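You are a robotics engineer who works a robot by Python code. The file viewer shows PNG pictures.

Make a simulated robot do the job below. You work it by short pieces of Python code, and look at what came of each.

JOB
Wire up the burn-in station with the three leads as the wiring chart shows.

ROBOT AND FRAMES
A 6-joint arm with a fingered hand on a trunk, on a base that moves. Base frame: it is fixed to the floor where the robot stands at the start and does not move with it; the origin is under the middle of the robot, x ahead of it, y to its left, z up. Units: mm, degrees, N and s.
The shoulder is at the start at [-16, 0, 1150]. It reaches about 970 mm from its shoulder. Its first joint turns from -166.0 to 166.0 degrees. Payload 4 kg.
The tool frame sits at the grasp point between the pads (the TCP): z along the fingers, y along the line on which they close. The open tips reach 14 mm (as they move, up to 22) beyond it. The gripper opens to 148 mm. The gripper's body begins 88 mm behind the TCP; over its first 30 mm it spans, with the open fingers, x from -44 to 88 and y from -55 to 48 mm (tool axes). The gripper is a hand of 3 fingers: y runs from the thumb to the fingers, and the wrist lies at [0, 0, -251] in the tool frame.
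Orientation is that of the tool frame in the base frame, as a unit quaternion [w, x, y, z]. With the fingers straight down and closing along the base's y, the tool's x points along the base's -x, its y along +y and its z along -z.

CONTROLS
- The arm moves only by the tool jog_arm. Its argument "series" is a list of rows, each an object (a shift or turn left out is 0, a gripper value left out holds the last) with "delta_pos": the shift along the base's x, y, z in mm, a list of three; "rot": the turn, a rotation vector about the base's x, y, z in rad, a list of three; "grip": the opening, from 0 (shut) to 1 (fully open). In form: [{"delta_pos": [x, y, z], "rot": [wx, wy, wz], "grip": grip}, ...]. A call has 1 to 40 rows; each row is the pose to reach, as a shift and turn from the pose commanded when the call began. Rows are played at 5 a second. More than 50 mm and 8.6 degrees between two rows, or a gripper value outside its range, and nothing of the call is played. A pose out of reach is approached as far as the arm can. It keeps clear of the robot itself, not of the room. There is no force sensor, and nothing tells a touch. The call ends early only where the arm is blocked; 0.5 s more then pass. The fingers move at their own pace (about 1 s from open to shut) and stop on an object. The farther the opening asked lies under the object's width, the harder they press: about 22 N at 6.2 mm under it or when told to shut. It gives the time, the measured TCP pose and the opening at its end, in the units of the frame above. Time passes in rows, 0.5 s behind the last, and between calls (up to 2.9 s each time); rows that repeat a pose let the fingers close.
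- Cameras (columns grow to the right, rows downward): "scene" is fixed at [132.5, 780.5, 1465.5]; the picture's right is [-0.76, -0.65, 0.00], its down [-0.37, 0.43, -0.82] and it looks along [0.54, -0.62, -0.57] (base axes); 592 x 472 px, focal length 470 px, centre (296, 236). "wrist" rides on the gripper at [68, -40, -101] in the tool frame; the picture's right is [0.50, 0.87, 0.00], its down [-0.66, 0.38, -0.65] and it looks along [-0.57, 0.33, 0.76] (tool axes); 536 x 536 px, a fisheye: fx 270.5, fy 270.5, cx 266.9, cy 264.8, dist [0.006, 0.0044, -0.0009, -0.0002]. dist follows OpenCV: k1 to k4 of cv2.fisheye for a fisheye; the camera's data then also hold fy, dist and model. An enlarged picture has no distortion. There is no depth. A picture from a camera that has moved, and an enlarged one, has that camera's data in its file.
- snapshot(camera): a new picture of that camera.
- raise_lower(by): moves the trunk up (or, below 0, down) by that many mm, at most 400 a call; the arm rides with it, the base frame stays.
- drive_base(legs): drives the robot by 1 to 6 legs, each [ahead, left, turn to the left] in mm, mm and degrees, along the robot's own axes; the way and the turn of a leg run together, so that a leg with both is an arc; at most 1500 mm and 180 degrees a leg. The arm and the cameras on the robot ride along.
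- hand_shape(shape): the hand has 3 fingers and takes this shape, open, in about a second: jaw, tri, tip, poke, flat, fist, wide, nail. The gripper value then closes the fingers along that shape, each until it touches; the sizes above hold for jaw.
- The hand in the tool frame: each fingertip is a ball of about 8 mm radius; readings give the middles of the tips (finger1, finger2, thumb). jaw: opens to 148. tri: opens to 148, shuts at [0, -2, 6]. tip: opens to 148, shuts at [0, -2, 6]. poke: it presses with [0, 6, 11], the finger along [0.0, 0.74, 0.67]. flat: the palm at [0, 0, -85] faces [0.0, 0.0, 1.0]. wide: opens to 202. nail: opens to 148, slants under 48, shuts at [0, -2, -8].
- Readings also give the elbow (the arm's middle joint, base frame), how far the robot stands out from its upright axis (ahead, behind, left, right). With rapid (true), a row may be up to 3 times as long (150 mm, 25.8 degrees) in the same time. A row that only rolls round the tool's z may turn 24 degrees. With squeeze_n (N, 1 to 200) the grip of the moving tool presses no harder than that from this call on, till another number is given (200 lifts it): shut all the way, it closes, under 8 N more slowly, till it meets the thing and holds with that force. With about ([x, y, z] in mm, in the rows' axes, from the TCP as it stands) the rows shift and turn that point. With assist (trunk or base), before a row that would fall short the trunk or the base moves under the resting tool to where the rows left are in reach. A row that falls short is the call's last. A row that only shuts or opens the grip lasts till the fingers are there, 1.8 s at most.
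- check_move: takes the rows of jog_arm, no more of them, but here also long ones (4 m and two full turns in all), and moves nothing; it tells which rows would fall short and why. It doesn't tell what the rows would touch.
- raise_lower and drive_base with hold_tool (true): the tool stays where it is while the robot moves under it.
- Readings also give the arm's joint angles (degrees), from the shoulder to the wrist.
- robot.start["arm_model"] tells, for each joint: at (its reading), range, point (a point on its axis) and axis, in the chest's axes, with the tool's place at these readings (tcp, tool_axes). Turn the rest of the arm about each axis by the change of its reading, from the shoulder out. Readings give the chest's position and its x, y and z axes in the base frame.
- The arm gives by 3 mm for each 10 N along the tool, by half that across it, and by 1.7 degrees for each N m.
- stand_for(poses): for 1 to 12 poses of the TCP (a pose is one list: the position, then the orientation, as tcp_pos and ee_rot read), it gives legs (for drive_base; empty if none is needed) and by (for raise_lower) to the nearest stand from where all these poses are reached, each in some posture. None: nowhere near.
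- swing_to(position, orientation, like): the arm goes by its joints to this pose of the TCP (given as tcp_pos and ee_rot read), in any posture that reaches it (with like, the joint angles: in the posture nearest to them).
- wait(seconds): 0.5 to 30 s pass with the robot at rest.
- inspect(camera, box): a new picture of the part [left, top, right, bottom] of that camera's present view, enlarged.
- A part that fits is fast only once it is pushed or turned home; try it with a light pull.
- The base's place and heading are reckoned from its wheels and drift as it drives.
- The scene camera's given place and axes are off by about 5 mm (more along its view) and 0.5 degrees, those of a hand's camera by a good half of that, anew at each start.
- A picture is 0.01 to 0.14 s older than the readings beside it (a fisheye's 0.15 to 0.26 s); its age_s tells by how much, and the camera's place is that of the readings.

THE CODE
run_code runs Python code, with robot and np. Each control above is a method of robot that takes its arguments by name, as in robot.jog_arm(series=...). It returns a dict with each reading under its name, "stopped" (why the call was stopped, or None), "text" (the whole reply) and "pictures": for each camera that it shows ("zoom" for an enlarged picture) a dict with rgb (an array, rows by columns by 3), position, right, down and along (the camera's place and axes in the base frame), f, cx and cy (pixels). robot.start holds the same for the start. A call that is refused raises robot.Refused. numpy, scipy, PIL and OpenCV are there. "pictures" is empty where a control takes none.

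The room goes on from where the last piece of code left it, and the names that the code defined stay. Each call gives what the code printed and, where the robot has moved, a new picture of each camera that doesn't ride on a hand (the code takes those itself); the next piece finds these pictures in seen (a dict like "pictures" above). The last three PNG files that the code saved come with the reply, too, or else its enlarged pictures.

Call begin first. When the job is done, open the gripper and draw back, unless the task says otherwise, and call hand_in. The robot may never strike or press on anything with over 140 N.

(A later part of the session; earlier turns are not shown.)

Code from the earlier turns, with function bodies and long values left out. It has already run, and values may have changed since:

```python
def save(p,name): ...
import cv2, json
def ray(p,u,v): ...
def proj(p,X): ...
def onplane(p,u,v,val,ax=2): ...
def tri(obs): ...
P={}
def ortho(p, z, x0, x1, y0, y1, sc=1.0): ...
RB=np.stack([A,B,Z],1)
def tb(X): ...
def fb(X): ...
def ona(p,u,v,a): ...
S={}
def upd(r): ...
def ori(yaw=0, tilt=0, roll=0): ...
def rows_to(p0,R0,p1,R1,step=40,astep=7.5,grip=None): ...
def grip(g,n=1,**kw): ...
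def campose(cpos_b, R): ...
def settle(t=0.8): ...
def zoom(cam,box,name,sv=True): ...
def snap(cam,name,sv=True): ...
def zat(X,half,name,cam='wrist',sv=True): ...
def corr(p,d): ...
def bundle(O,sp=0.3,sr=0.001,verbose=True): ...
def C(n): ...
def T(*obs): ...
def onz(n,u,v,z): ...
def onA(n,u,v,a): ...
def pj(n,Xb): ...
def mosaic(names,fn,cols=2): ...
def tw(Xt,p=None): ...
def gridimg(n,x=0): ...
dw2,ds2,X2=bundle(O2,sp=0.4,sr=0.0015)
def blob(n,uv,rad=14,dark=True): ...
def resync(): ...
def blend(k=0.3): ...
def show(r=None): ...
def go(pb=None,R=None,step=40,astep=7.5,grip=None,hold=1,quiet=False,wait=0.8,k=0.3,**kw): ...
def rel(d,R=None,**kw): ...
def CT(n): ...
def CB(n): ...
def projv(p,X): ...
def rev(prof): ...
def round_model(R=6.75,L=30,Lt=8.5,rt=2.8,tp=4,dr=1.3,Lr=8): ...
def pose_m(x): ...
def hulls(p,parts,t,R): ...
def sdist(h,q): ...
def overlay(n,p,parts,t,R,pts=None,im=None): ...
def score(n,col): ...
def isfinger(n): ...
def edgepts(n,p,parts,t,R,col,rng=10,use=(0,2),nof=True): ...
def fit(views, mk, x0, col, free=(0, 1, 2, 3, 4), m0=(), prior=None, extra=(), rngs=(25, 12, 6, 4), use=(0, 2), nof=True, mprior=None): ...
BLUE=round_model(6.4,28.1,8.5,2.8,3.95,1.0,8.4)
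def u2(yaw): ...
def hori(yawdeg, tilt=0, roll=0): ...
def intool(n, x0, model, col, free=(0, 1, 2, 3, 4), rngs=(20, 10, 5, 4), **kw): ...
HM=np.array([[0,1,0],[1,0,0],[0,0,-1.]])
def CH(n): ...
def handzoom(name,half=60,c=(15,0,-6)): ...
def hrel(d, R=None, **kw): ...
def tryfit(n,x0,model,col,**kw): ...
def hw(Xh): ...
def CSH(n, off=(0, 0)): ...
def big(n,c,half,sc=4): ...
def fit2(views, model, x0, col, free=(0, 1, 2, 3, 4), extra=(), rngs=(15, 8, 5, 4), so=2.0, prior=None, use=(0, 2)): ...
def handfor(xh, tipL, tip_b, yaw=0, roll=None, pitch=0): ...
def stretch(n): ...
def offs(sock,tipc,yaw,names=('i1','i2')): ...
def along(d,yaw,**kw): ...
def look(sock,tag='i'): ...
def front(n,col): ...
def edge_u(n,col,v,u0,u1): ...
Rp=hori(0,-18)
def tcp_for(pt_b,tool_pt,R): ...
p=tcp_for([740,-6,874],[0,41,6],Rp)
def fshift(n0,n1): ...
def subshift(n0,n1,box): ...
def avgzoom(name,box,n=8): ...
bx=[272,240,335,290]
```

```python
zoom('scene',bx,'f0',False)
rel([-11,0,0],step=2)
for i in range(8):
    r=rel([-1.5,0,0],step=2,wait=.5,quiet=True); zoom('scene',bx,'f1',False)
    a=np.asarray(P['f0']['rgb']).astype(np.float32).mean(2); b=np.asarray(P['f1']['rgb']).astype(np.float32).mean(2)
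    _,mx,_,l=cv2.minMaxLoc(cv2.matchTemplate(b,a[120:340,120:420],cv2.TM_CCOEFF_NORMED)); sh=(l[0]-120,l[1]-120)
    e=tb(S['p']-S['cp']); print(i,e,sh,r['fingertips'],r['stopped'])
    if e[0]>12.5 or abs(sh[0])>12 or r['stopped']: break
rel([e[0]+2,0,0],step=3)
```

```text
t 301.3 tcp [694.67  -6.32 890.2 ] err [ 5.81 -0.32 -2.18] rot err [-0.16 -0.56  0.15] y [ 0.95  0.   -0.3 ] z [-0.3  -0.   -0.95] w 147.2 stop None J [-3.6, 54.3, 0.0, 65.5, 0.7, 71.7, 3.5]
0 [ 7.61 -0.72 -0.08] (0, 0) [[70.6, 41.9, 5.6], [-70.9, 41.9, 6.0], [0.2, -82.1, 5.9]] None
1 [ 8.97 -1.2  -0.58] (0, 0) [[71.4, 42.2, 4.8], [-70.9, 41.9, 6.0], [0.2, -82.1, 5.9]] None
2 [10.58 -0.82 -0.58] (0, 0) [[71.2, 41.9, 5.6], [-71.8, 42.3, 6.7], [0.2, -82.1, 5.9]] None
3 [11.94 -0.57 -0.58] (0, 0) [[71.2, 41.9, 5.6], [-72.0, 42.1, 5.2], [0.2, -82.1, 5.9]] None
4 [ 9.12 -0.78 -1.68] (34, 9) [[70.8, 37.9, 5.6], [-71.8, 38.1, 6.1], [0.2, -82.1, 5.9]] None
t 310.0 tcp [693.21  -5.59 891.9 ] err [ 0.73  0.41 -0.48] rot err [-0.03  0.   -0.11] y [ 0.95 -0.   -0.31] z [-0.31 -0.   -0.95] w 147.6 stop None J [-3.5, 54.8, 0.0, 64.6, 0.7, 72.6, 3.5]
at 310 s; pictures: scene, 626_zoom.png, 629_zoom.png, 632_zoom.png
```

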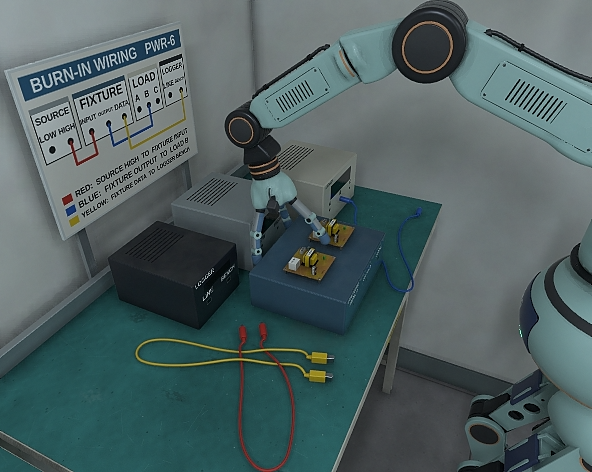

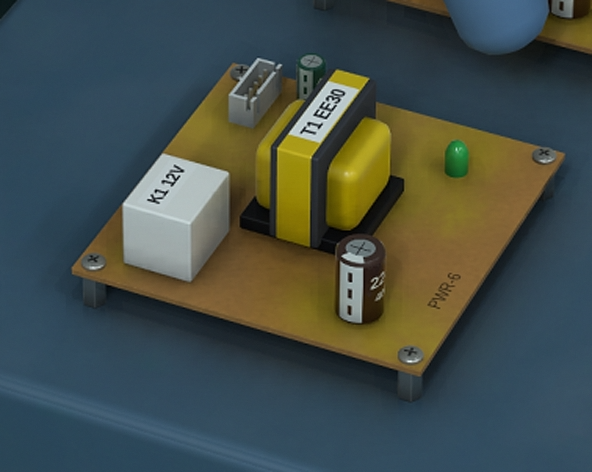

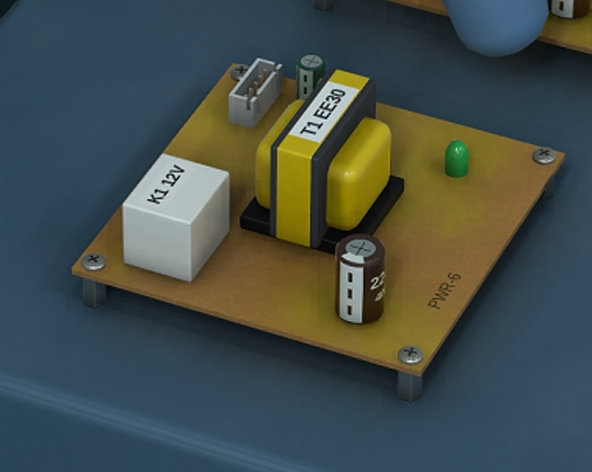

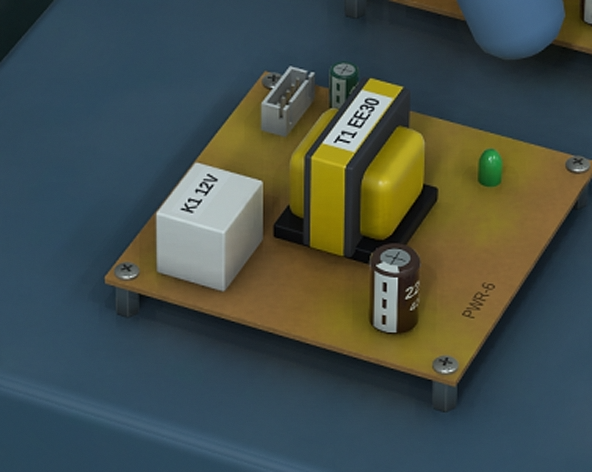

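```python
rel([6,0,0],step=3); rel([0,0,130],step=20)
go([560,-200,1030],hori(-30))
upd(robot.hand_shape(shape='tip')); grip(30/148,2,squeeze_n=8)
xp=np.array([493,-387,808,np.radians(-86.6),0,0]); g=xp[:3]-27*u2(xp[3])
go([g[0],g[1],900],hori(-86.6))
go([g[0],g[1],830],step=15)
handzoom('g2',70); xh,m,ims=tryfit('g2',[27,0,-22,0,0,0],BLUE,'blue',free=(0,1,2,3),rngs=(35,20,10,5,4))
mosaic(ims,'m1.png',1); snap('wrist','w8')
```

```text
t 311.6 tcp [698.29  -6.74 892.4 ] err [-0.18 -0.74  0.02] rot err [-0.24  0.11  0.09] y [ 0.95  0.   -0.31] z [-0.31 -0.   -0.95] w 147.2 stop None J [-3.5, 55.8, 0.0, 62.5, 0.7, 73.8, 3.4]
t 314.2 tcp [ 699.24   -4.51 1021.8 ] err [ 0.77  1.49 -0.58] rot err [0.01 0.16 0.05] y [ 0.95  0.   -0.31] z [-0.31 -0.   -0.95] w 147.2 stop None J [-3.6, 46.2, 0.0, 58.9, 0.7, 87.0, 3.6]
t 316.8 tcp [ 558.96 -200.23 1029.4 ] err [-1.04 -0.23 -0.6 ] rot err [-0.04  0.11 -0.06] y [ 0.87 -0.5  -0.  ] z [-0. -0. -1.] w 147.2 stop None J [20.0, 17.1, 0.0, 108.8, 2.6, 48.7, 8.6]
t 323.5 tcp [ 491.97 -359.85  899.9 ] err [ 0.57  0.2  -0.1 ] rot err [-0.2   0.25  0.05] y [ 0.06 -1.    0.  ] z [-0. -0. -1.] w 30.0 stop None J [40.5, 34.0, 0.0, 108.4, 6.6, 33.3, 40.9]
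t 325.7 tcp [ 491.38 -361.55  829.1 ] err [-0.02 -1.5  -0.9 ] rot err [-0.14  0.18  0.04] y [ 0.06 -1.    0.  ] z [-0. -0. -1.] w 30.0 stop None J [40.0, 42.7, 0.0, 107.3, 8.3, 25.7, 39.4]
fit pos [ 25.6    0.88 -21.95] ypr [0.57 0.   0.  ] m [] n [58] mad 0.19 sd [0.28 0.41 0.63 0.23]
at 326 s; pictures: scene, m1.png, w8.png
```

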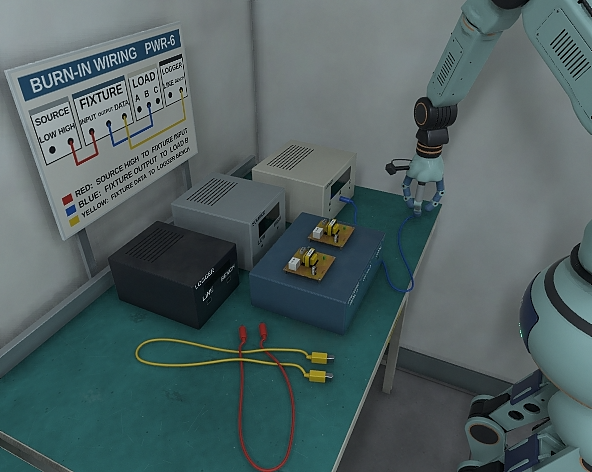

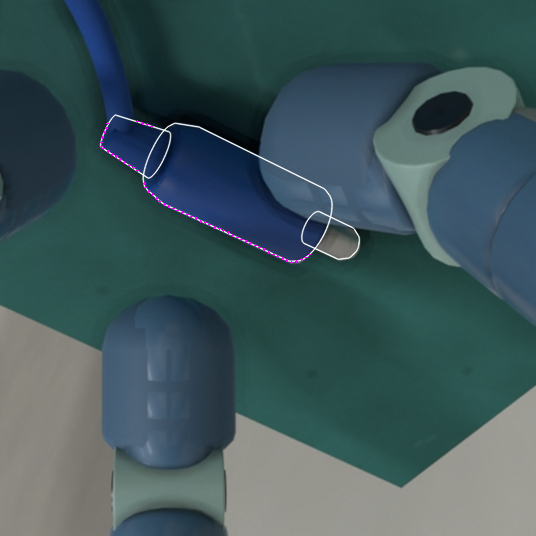

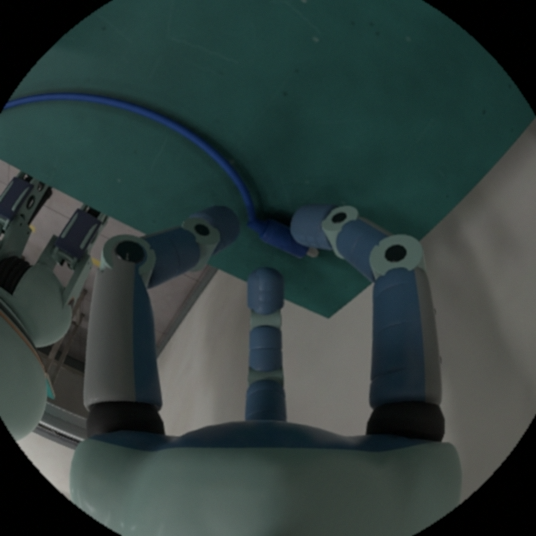

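```python
def pick(xh,model,col,front=36,lat=0.7,zax=-6.7,sq=8,press=0.2,name='g2'):
    # xh: plug pose in H from the hover picture
    yaw=np.degrees(xh[3]); cur=np.degrees(np.arctan2(*(RB.T@S['cR'])[[1,0],1]))
    Fw=tb(S['cp'])+RB.T@S['cR']@HM@xh[:3]
    R=hori(cur+yaw); tgt=Fw-RB.T@R@HM@np.array([front,lat,zax])
    go([tgt[0],tgt[1],tb(S['cp'])[2]],R,step=6,k=0,wait=.5,quiet=True)
    go(tgt+[0,0,2.5],step=4,k=0,wait=.6,quiet=True)
    handzoom(name,60); x,m,ims=tryfit(name,[front,lat,zax-2.5,0,0,xh[5]],model,col,free=(0,1,2,3))
    hrel([x[0]-front,x[1]-lat,0],wait=.5,quiet=True)
    rel([0,0,x[2]-zax-press],step=2,wait=.5)
    r=grip(0,2,squeeze_n=sq); r=settle(.5); print(r['width'],r['fingertips'])
    handzoom(name,50,c=(22,0,-6)); ims.append(P[name]['rgb'].copy())
    for dz in [4,10]:
        r=rel([0,0,dz],step=2,wait=.5,quiet=True); print(r['fingertips'])
        handzoom(name,50,c=(22,0,-6)); ims.append(P[name]['rgb'].copy())
    return ims
ims=pick(xh,BLUE,'blue',front=34)
mosaic(ims,'m1.png')
```

```text
fit pos [34.15  0.52 -9.62] ypr [-0.12  0.    0.  ] m [] n [80] mad 0.2 sd [0.2  0.2  0.31 0.16]
t 331.1 tcp [ 492.23 -352.43  815.  ] err [ 1.7 -0.1  1.1] rot err [-0.02 -0.23  0.04] y [ 0.07 -1.    0.  ] z [ 0. -0. -1.] w 30.1 stop None J [39.4, 44.1, 0.0, 108.3, 10.1, 23.1, 37.8]
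1.0 [[10.6, 7.3, 6.0], [-9.0, 5.0, 3.6], [-0.1, -2.4, 6.9]]
[[10.6, 7.3, 6.0], [-9.0, 4.0, 3.3], [-0.1, -2.4, 6.9]]
[[10.6, 7.3, 6.0], [-9.1, 4.4, 5.2], [-0.1, -2.4, 6.9]]
at 337 s; pictures: scene, m1.png
```

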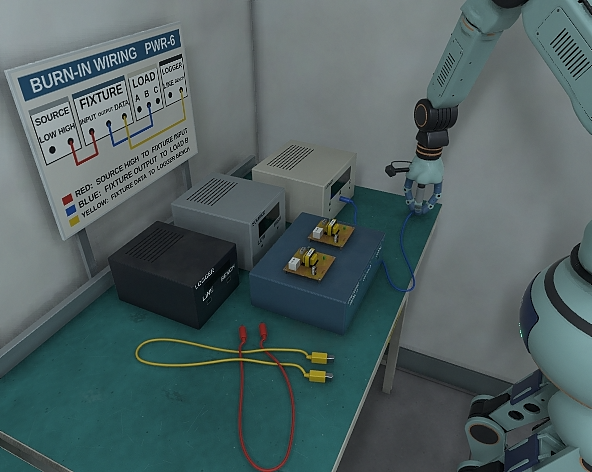

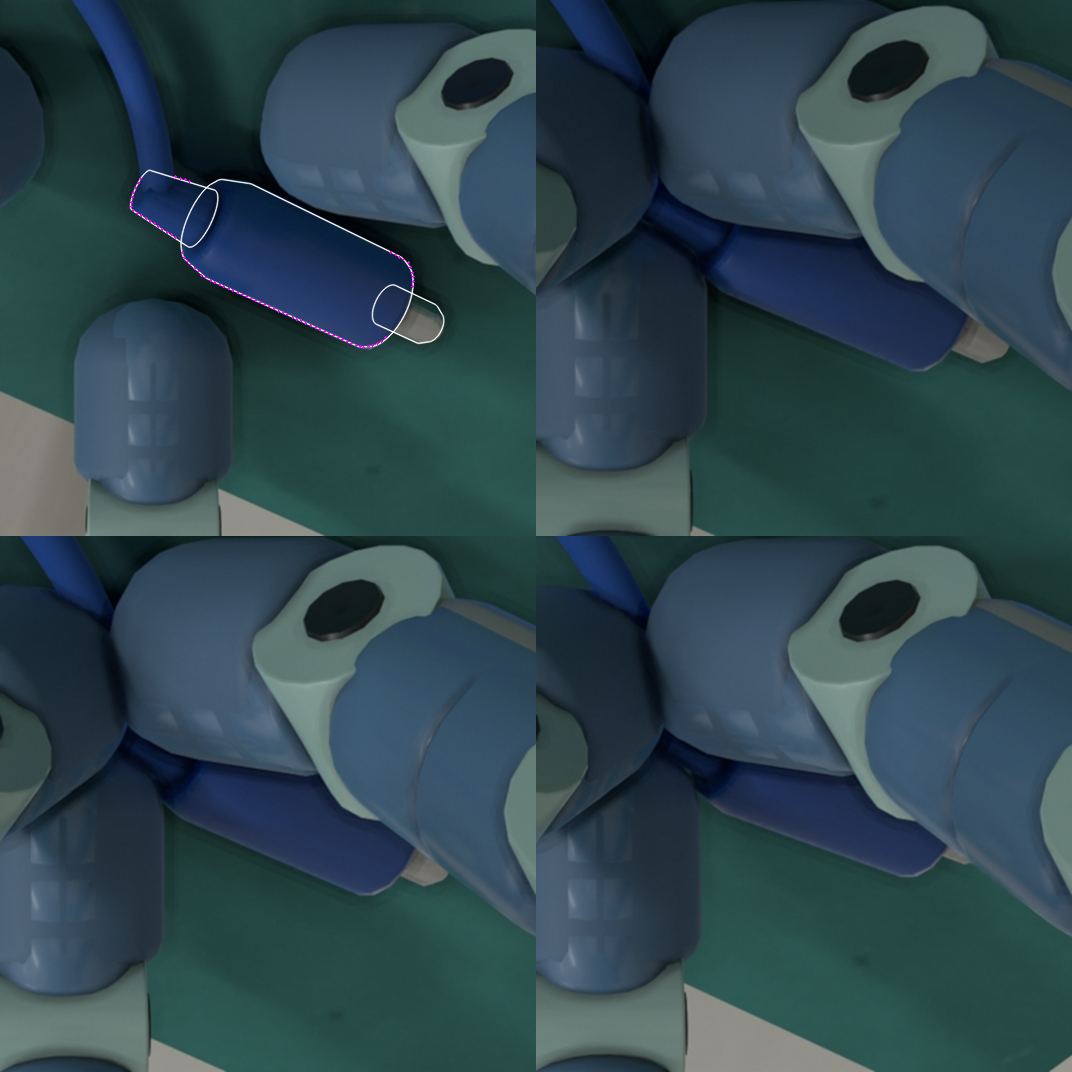

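```python
ims=[]
r=rel([15,10,12],hori(-45),step=4,astep=4); print(r['fingertips'])
handzoom('g2',50,c=(22,0,-6))
r=rel([0,0,0],hori(20),astep=4); print(r['fingertips'])
handzoom('g3',50,c=(22,0,-6)); zat(hw([20,0,0]),20,'s2','scene',False)
r=settle(3); handzoom('g4',50,c=(22,0,-6))
mosaic(['g2','g3','g4','s2'],'m1.png')
```

```text
t 340.1 tcp [ 505.04 -342.58  839.7 ] err [-0.49 -0.25 -0.2 ] rot err [ 0.14 -0.08  0.08] y [ 0.71 -0.71 -0.  ] z [ 0.  0. -1.] w 0.0 stop None J [37.5, 41.2, 0.0, 107.8, 8.6, 26.6, 0.0]
[[10.6, 7.3, 6.0], [-9.1, 4.4, 5.2], [-0.1, -2.4, 6.9]]
t 344.6 tcp [ 504.84 -342.52  839.8 ] err [-0.68 -0.2  -0.1 ] rot err [ 0.4  0.1 -0.1] y [0.94 0.34 0.  ] z [-0.    0.01 -1.  ] w 0.0 stop None J [37.5, 41.2, 0.0, 107.6, 8.4, 26.9, -64.6]
[[9.5, 7.6, 5.5], [-9.1, 4.4, 5.2], [-0.8, -2.5, 6.5]]
at 348 s; pictures: scene, m1.png
```

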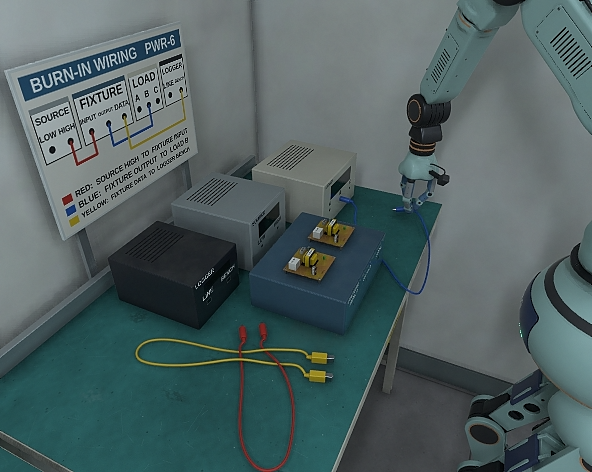

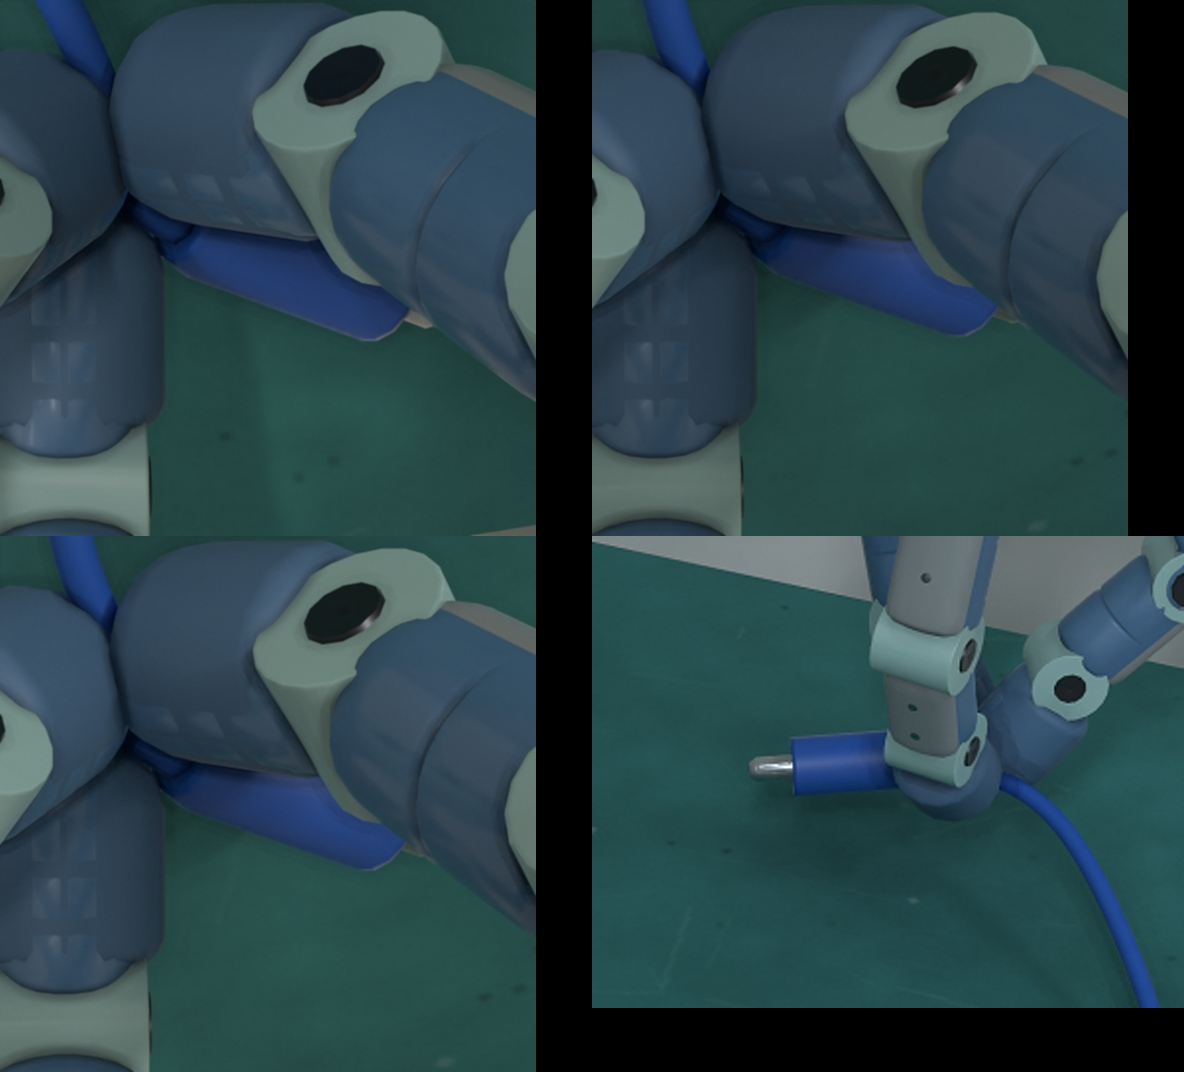

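```python
go([560,-350,960],hori(-20),step=10,astep=4)
go([590,-350,1090],hori(-20),step=10,astep=4)
handzoom('g2',50,c=(22,0,-6)); zoom('scene',[330,100,480,320],'s2',False); mosaic(['g2','s2'],'m1.png')
```

```text
t 351.7 tcp [ 559.23 -349.48  959.8 ] err [-0.77  0.52 -0.2 ] rot err [ 0.    0.   -0.05] y [ 0.94 -0.34  0.  ] z [ 0.  0. -1.] w 0.0 stop None J [35.4, 32.4, 0.0, 97.0, 4.9, 45.8, -18.4]
t 355.8 tcp [ 591.04 -351.01 1090.5 ] err [ 1.04 -1.01  0.5 ] rot err [ 0.    0.   -0.05] y [ 0.94 -0.34  0.  ] z [ 0.  0. -1.] w 0.0 stop None J [34.4, 26.3, 0.0, 83.3, 3.8, 65.5, -15.5]
at 356 s; pictures: scene, m1.png
```

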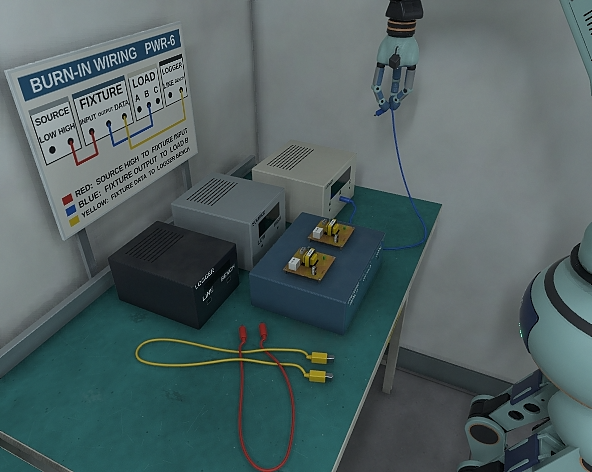

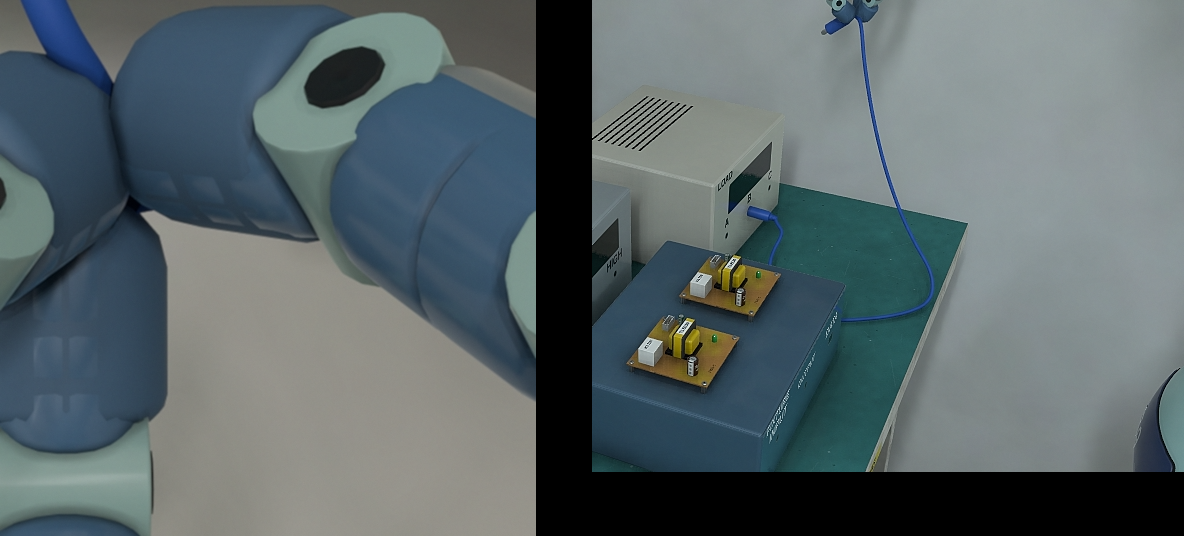

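```python
zat(hw([10,0,-10]),20,'s2','scene',False); snap('wrist','w8',False); print(S['r']['fingertips'])
mosaic(['s2','w8'],'m1.png')
for u,v in [(382,249),(410,247),(424,243),(427,232),(415,208)]: print(onz('s0',u,v,804))
```

```text
[[9.5, 7.6, 5.5], [-8.1, 4.3, 3.9], [-0.8, -2.5, 6.5]]
[ 532.32 -177.55  804.  ]
[ 474.65 -213.39  804.  ]
[ 448.26 -243.66  804.  ]
[ 451.9  -293.42  804.  ]
[ 505.64 -393.61  804.  ]
at 356 s; pictures: m1.png
```

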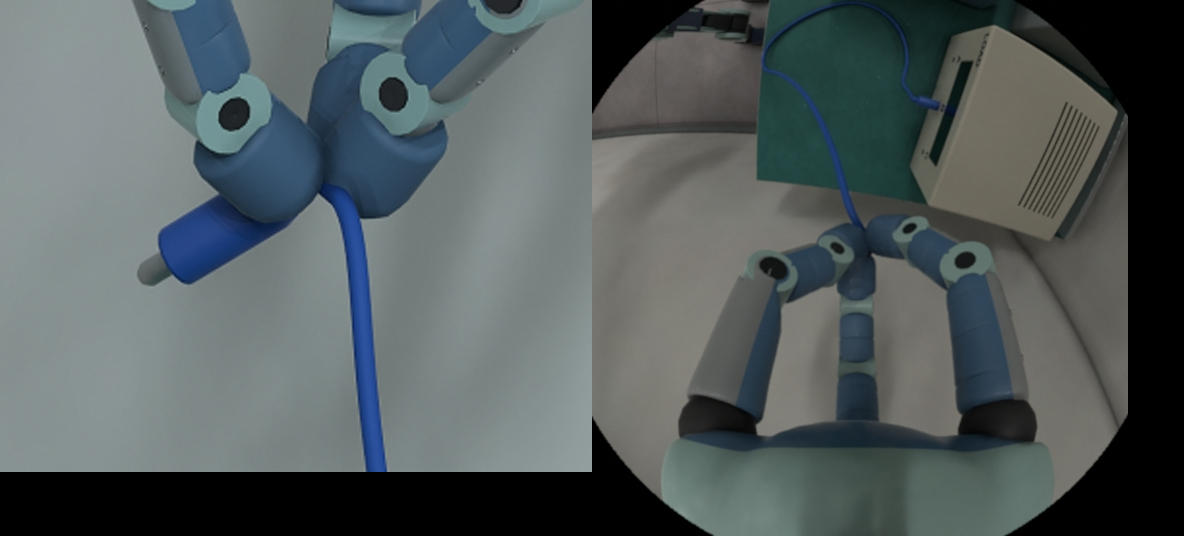

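```python
go([585,-400,1010],hori(-15),step=10,astep=4)
go([600,-410,935],hori(25),step=10,astep=4)
zoom('scene',[330,130,480,300],'s2',False)
go([598,-375,875],hori(75),step=8,astep=4)
zoom('scene',[330,150,480,300],'s3',False); snap('wrist','w8',False); mosaic(['s2','s3','w8'],'m1.png')
```

```text
t 359.0 tcp [ 584.75 -400.18 1009.6 ] err [-0.25 -0.18 -0.4 ] rot err [ 0.06 -0.1  -0.19] y [ 0.97 -0.26  0.  ] z [ 0.  0. -1.] w 0.0 stop None J [38.4, 35.0, 0.0, 82.7, 4.4, 57.8, -25.2]
t 362.3 tcp [ 599.78 -409.07  935.2 ] err [-0.22  0.93  0.2 ] rot err [ 0.15  0.17 -0.03] y [ 0.91  0.42 -0.  ] z [-0.  0. -1.] w 0.0 stop None J [37.6, 43.6, 0.0, 80.0, 4.4, 51.9, -64.8]
t 366.1 tcp [ 599.06 -374.22  875.8 ] err [1.06 0.78 0.8 ] rot err [0.03 0.11 0.03] y [0.26 0.97 0.  ] z [-0.  0. -1.] w 0.0 stop None J [34.7, 46.4, 0.0, 86.2, 4.7, 42.8, -112.8]
at 366 s; pictures: scene, m1.png
```

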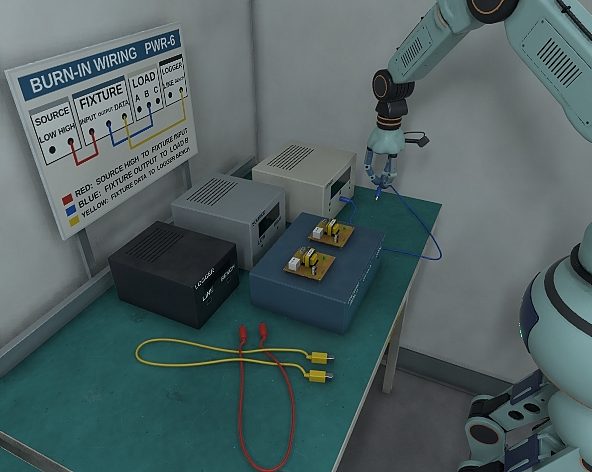

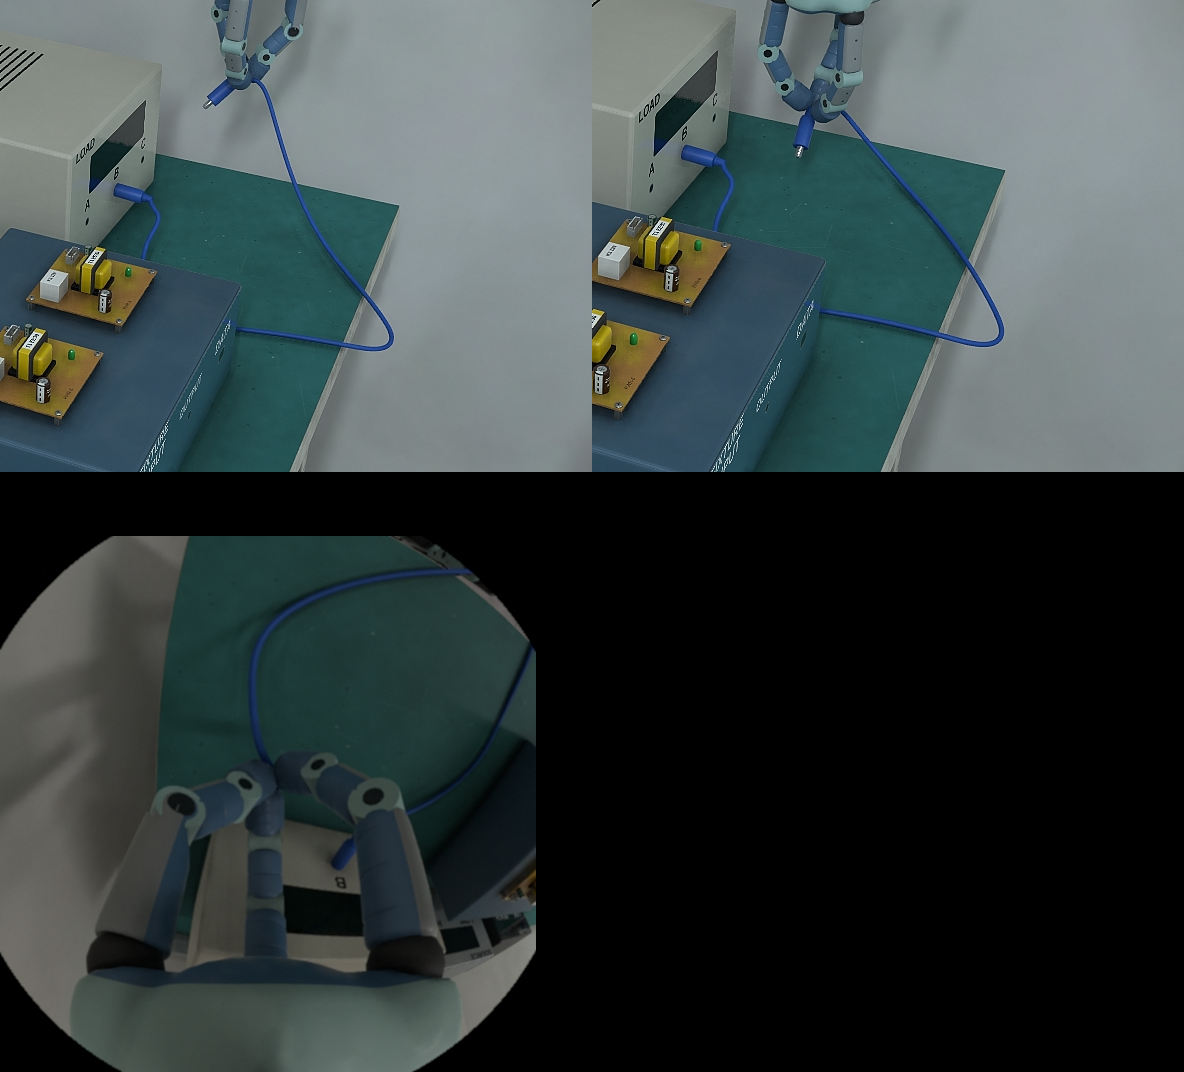

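```python
go([598,-355,848],hori(80),step=5,astep=4)
zat(hw([10,0,-15]),22,'s1','scene',False)
go([597,-362,830],step=3,k=0)
zat(hw([10,0,-15]),22,'s2','scene',False)
go([596,-367,816],step=3,k=0)
zat(hw([10,0,-5]),22,'s3','scene',False); handzoom('g2',50,c=(22,0,-6))
mosaic(['s1','s2','s3','g2'],'m1.png')
```

```text
t 368.6 tcp [ 597.62 -356.75  847.6 ] err [-0.38 -1.75 -0.4 ] rot err [-0.17  0.27 -0.04] y [ 0.17  0.98 -0.  ] z [-0. -0. -1.] w 0.0 stop None J [32.9, 47.9, 0.0, 88.6, 4.8, 38.7, -116.2]
t 371.1 tcp [ 597.41 -361.47  830.1 ] err [0.41 0.53 0.1 ] rot err [-0.12  0.19 -0.03] y [ 0.17  0.98 -0.  ] z [-0. -0. -1.] w 0.0 stop None J [33.3, 50.1, 0.0, 87.6, 5.0, 37.5, -116.9]
t 373.6 tcp [ 594.94 -366.8   816.6 ] err [-1.06  0.2   0.6 ] rot err [-0.01  0.17 -0.03] y [ 0.17  0.98 -0.  ] z [-0. -0. -1.] w 0.0 stop None J [33.8, 52.0, 0.0, 86.5, 5.2, 36.7, -117.6]
at 374 s; pictures: scene, m1.png
```

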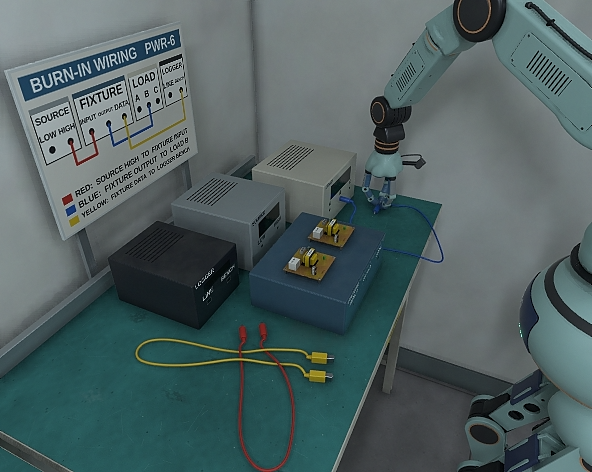

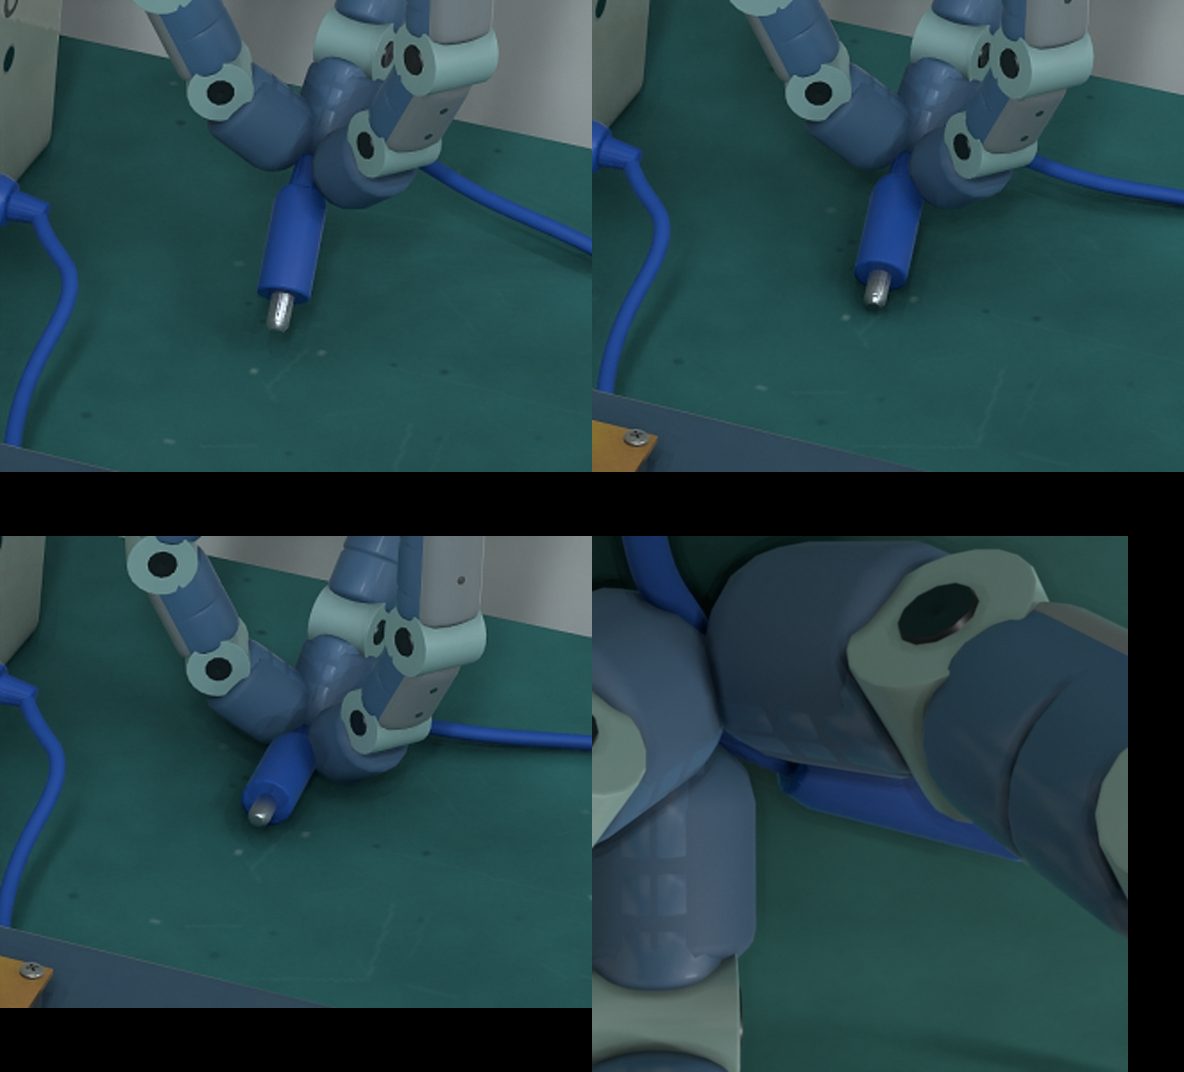

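```python
grip(28/148,2); settle(.8)
rel([0,0,40],step=8); settle(1)
go([570,-300,1000],hori(30))
upd(robot.hand_shape(shape='jaw'))
go([600,-100,1040],hori(60),wait=1.2)
snap('wrist','w6'); zat([620,-10,890],95,'k1')
```

```text
t 377.7 tcp [ 595.58 -366.77  856.3 ] err [-0.42  0.23  0.3 ] rot err [-0.12  0.19 -0.03] y [ 0.17  0.98 -0.  ] z [-0. -0. -1.] w 29.3 stop None J [34.0, 47.6, 0.0, 87.6, 4.8, 40.0, -117.3]
t 381.5 tcp [ 570.12 -300.28 1000.1 ] err [ 0.12 -0.28  0.1 ] rot err [ 0.09 -0.07  0.06] y [0.87 0.5  0.  ] z [ 0.  0. -1.] w 29.3 stop None J [30.4, 26.2, 0.0, 99.8, 4.3, 48.9, -63.0]
t 385.4 tcp [ 598.92  -99.33 1040.7 ] err [-1.08  0.67  0.7 ] rot err [-0.02  0.26  0.22] y [ 0.5   0.87 -0.  ] z [-0. -0. -1.] w 146.9 stop None J [6.6, 18.0, 0.0, 104.8, 0.9, 51.6, -67.1]
at 385 s; pictures: scene, w6.png, k1.png
```

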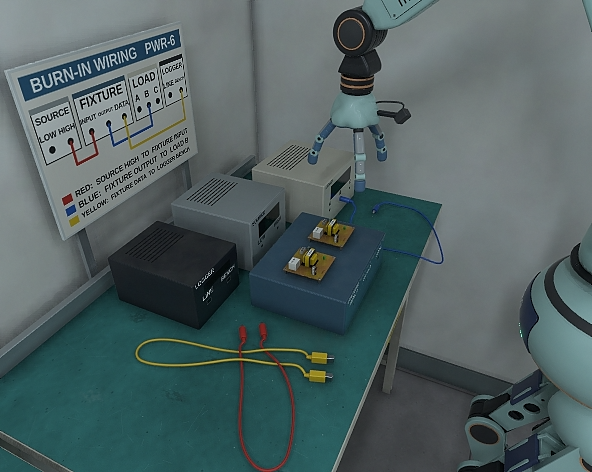

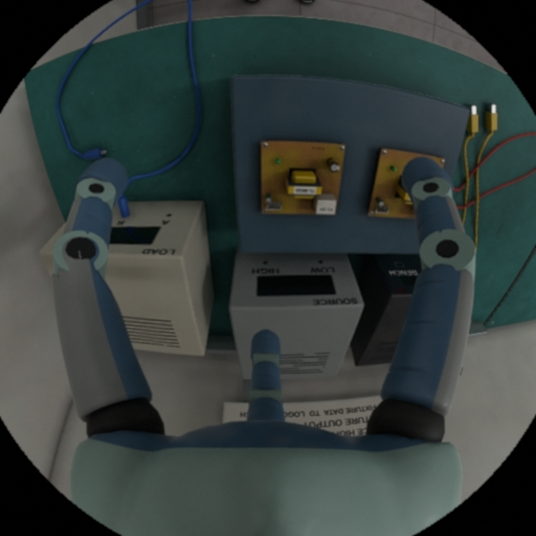

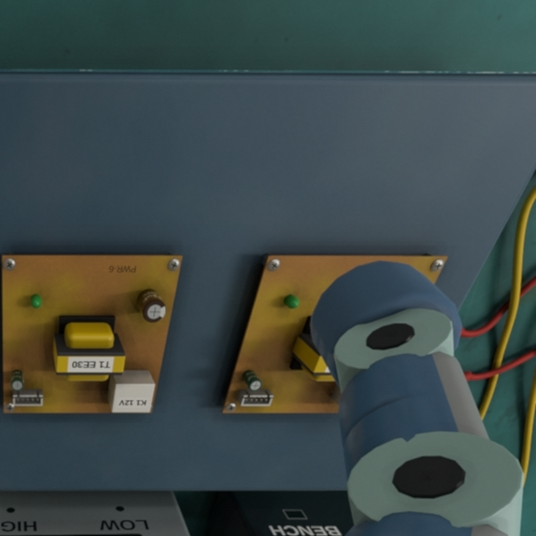

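```python
for k,(u,v) in dict(s1=(11,264),s2=(174,265),s3=(274,264),s4=(439,265)).items(): print(k,onz('k1',u,v,895.7),X2[k])
Rp=hori(0,-19)
p=tcp_for([733,-6,869],[0,41,6],Rp)
go(p+[0,0,130],Rp); go(p+[0,0,40],step=15); go(p,step=8,k=0)
r=rel([-32,0,0],step=2); print(r['fingertips'])
zat([620,-6,880],65,'s1','scene')
```

```text
s1 [ 582.86 -100.41  895.7 ] [ 590.79 -100.06  895.6 ]
s2 [583.18 -28.93 895.7 ] [591.09 -27.66 895.64]
s3 [582.72  14.92 895.7 ] [590.71  15.94 895.63]
s4 [583.04  87.81 895.7 ] [590.39  88.   895.98]
t 388.5 tcp [ 696.83   -4.96 1018.4 ] err [0.64 1.04 0.38] rot err [-0.19  0.02  0.11] y [ 0.95  0.   -0.33] z [-0.33 -0.   -0.95] w 146.9 stop None J [-3.6, 46.9, 0.0, 58.6, 0.8, 87.5, 3.6]
t 391.1 tcp [696.67  -5.86 927.5 ] err [ 0.49  0.14 -0.52] rot err [-0.11  0.01  0.23] y [ 0.95  0.   -0.33] z [-0.33 -0.   -0.95] w 146.9 stop None J [-3.5, 53.1, 0.0, 62.0, 0.8, 77.9, 3.4]
t 393.3 tcp [695.88  -7.19 887.2 ] err [-0.31 -1.19 -0.82] rot err [-0.07  0.01  0.16] y [ 0.95  0.   -0.33] z [-0.33 -0.   -0.95] w 146.9 stop None J [-3.5, 56.6, 0.0, 61.9, 0.8, 74.5, 3.3]
t 398.0 tcp [674.65  -6.1  888.9 ] err [10.47 -0.1   0.88] rot err [-0.03 -1.24 -0.03] y [ 0.95  0.   -0.31] z [-0.31 -0.   -0.95] w 147.1 stop None J [-3.7, 51.6, 0.0, 72.0, 0.8, 68.1, 3.5]
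[[71.9, 37.2, 7.0], [-71.0, 36.7, 5.8], [0.1, -82.0, 6.1]]
at 398 s; pictures: scene, s1.png
```

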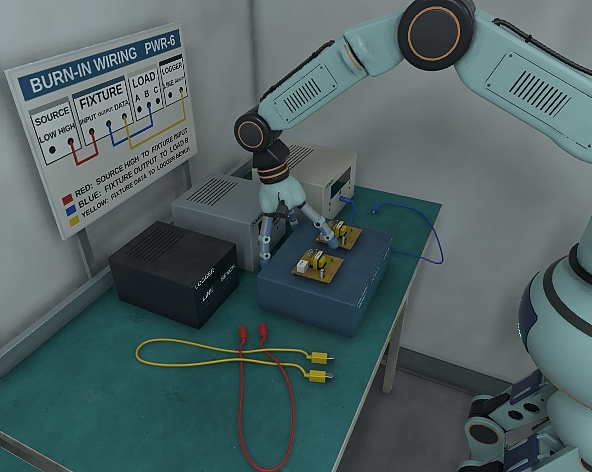

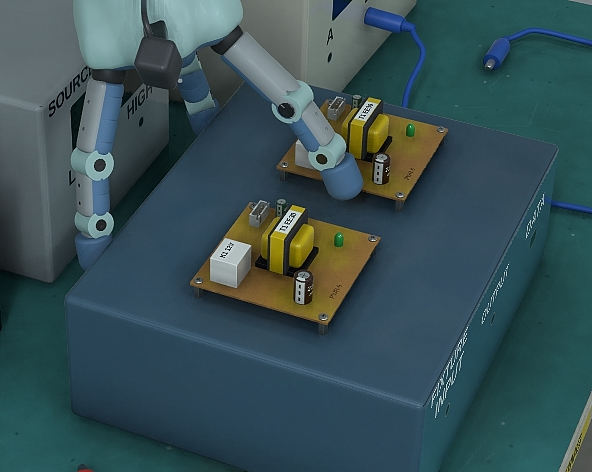

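```python
print(onz('s1',325,323,895.7))
r=rel([-44,0,0],step=2); print(r['fingertips'])
r=rel([20,0,0],step=3)
zat([570,-6,880],65,'s1','scene')
for t in S['r']['fingertips']: print(tb(tw(t)))
```

```text
[564.05  90.36 895.7 ]
t 404.1 tcp [633.41  -5.92 889.5 ] err [13.22  0.08  1.48] rot err [ 0.13 -1.68 -0.15] y [ 0.95 -0.   -0.3 ] z [-0.3   0.   -0.95] w 147.2 stop None J [-3.9, 45.6, 0.0, 84.7, 0.9, 61.0, 3.6]
[[70.6, 40.6, 5.6], [-71.1, 40.6, 5.7], [0.1, -82.0, 6.1]]
t 407.0 tcp [639.6   -6.45 888.  ] err [-0.59 -0.45 -0.02] rot err [-0.1   0.01  0.  ] y [ 0.95  0.   -0.33] z [-0.33 -0.   -0.95] w 146.3 stop None J [-3.8, 48.2, 0.0, 80.1, 0.9, 64.7, 3.4]
[676.4   62.75 867.85]
[675.27 -75.74 869.52]
[560.09  -6.43 908.95]
at 407 s; pictures: scene, s1.png
```

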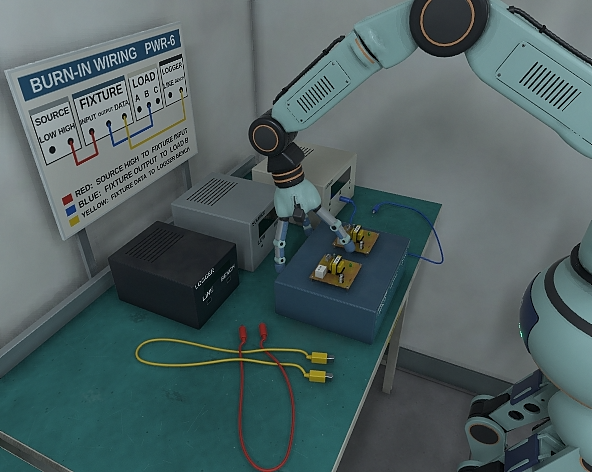

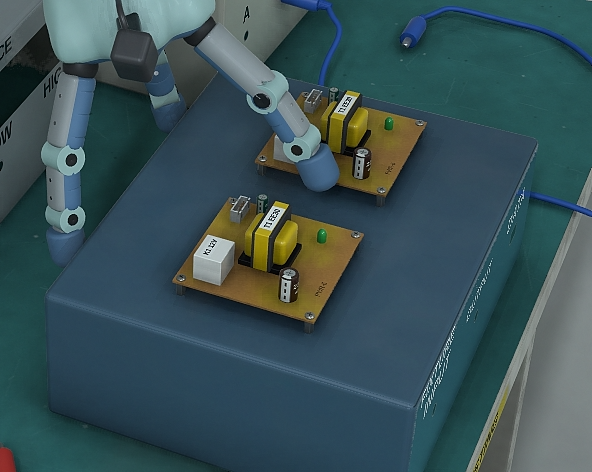

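```python
print('s4',onz('s1',311,316,895.7),'s1',onz('s1',422,123,895.7),'BL',onz('s1',47,292,885),'FL',onz('s1',417,406,885),'FR',onz('s1',538,139,885))
```

```text
s4 [528.26  86.11 895.7 ] s1 [ 528.03 -102.05  895.7 ] BL [662.61 114.73 885.  ] FL [463.45 114.27 885.  ] FR [ 465.18 -130.41  885.  ]
at 407 s; pictures: none, as the robot has not moved
```

```python
r=rel([-29,0,0],step=2); print(r['fingertips'])
r=rel([20,0,0],step=3)
rel([5,0,120],step=15)
go([640,120,1030],hori(30),wait=1.2)
snap('wrist','w6'); zat([570,-6,880],65,'s1','scene')
```

```text
t 411.5 tcp [621.88  -5.84 887.7 ] err [10.69  0.16 -0.32] rot err [ 0.07 -1.18  0.02] y [ 0.95  0.   -0.31] z [-0.31 -0.   -0.95] w 147.3 stop None J [-4.0, 44.7, 0.0, 87.1, 0.9, 59.9, 3.6]
[[71.6, 37.1, 7.1], [-71.5, 36.9, 6.1], [0.1, -82.0, 6.1]]
t 414.5 tcp [631.58  -5.4  887.8 ] err [ 0.39  0.6  -0.22] rot err [-0.01 -0.08  0.15] y [ 0.95  0.   -0.32] z [-0.32 -0.   -0.95] w 146.2 stop None J [-3.9, 47.1, 0.0, 82.5, 0.9, 63.4, 3.5]
t 417.4 tcp [ 636.06   -6.47 1007.6 ] err [-0.13 -0.47 -0.42] rot err [-0.01 -0.08  0.15] y [ 0.95  0.   -0.32] z [-0.32 -0.   -0.95] w 146.2 stop None J [-3.9, 37.2, 0.0, 79.1, 0.9, 76.7, 3.7]
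t 420.2 tcp [ 640.19  119.68 1029.9 ] err [ 0.19 -0.32 -0.1 ] rot err [ 0.16  0.02 -0.05] y [0.87 0.5  0.  ] z [-0.  0. -1.] w 146.2 stop None J [-18.4, 27.4, 0.0, 90.9, -2.3, 56.0, -10.2]
at 420 s; pictures: scene, w6.png, s1.png
```

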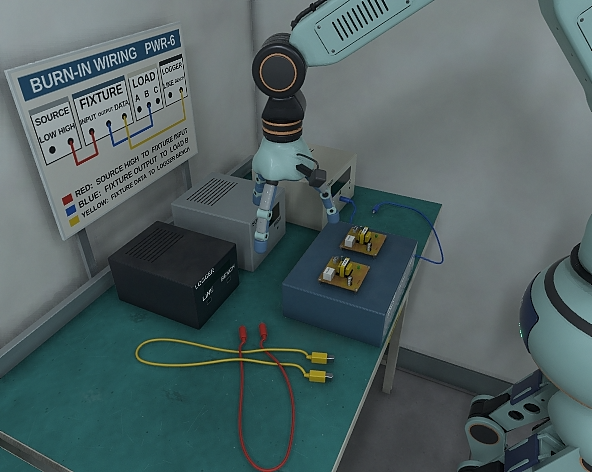

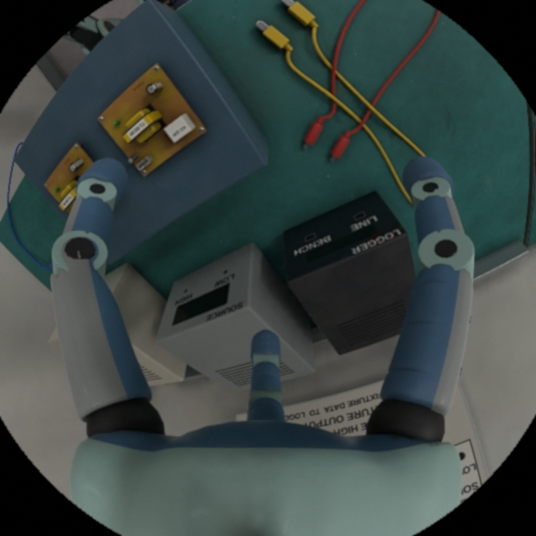

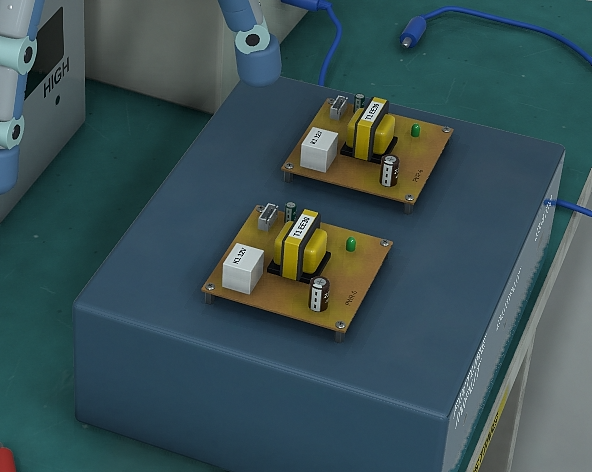

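```python
def rbox(x0,x1,w,h,r):
    pts=[]
    dirs=np.array([[np.cos(a)*np.cos(e),np.sin(a)*np.cos(e),np.sin(e)] for a in np.linspace(0,np.pi/2,4) for e in np.linspace(0,np.pi/2,4)])
    for sx in(-1,1):
        for sy in(-1,1):
            for sz in(-1,1):
                c=np.array([(x0+x1)/2+sx*((x1-x0)/2-r),sy*(w/2-r),sz*(h/2-r)]); pts.append(c+dirs*[sx,sy,sz]*r)
    return np.vstack(pts)
def flat_model(W=15,Hh=12,L=28,Lr=8.4,r=1.2,w=11.8,h=8,Lt=13,ch=2.5):
    # local y = wide direction, z = thin direction
    body=rbox(-L,0,W,Hh,r)
    tip=np.array([[x,sy*(w/2-c),sz*(h/2-c)] for x,c in[(0,0),(Lt-ch*1.3,0),(Lt,ch)] for sy in(-1,1) for sz in(-1,1)])
    return [body,tip,rev([(-L,3.6),(-L-Lr,2.3)])]
ims=[]
for n in ['y1','y2','y3']:
    x0=[513,225,809,np.radians(197),0,np.radians(90)]
    x,m,im=fit([(n,CB(n))],lambda W,Hh,L,Lr,r:flat_model(W,Hh,L,Lr,r),x0,'yellow',free=(0,1,3),m0=(15,12,28,8.4,1.2),mprior=(3,3,3,3,1)); ims+=im
mosaic(ims,'m1.png')
for u,v in [(293,220),(380,224),(279,267),(369,272)]: print('DATA',onA('f2',u,v,526))
```

```text
fit pos [512.49 224.16 809.  ] ypr [198.17   0.    90.  ] m [15.19 12.92 26.99  9.2   1.59] n [81] mad 0.11 sd [0.19 0.08 0.23]
fit pos [512.3 223.8 809. ] ypr [198.19   0.    90.  ] m [14.76 13.12 27.18  8.96  1.67] n [83] mad 0.08 sd [0.56 0.23 0.28]
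fit pos [512.62 224.16 809.  ] ypr [198.19   0.    90.  ] m [14.71 13.11 27.13  9.    1.6 ] n [74] mad 0.09 sd [0.24 0.12 0.25]
DATA [ 526.    291.38 1097.72]
DATA [ 526.    261.24 1075.52]
DATA [ 526.    295.77 1092.93]
DATA [ 526.    264.83 1069.48]
at 420 s; pictures: m1.png
```

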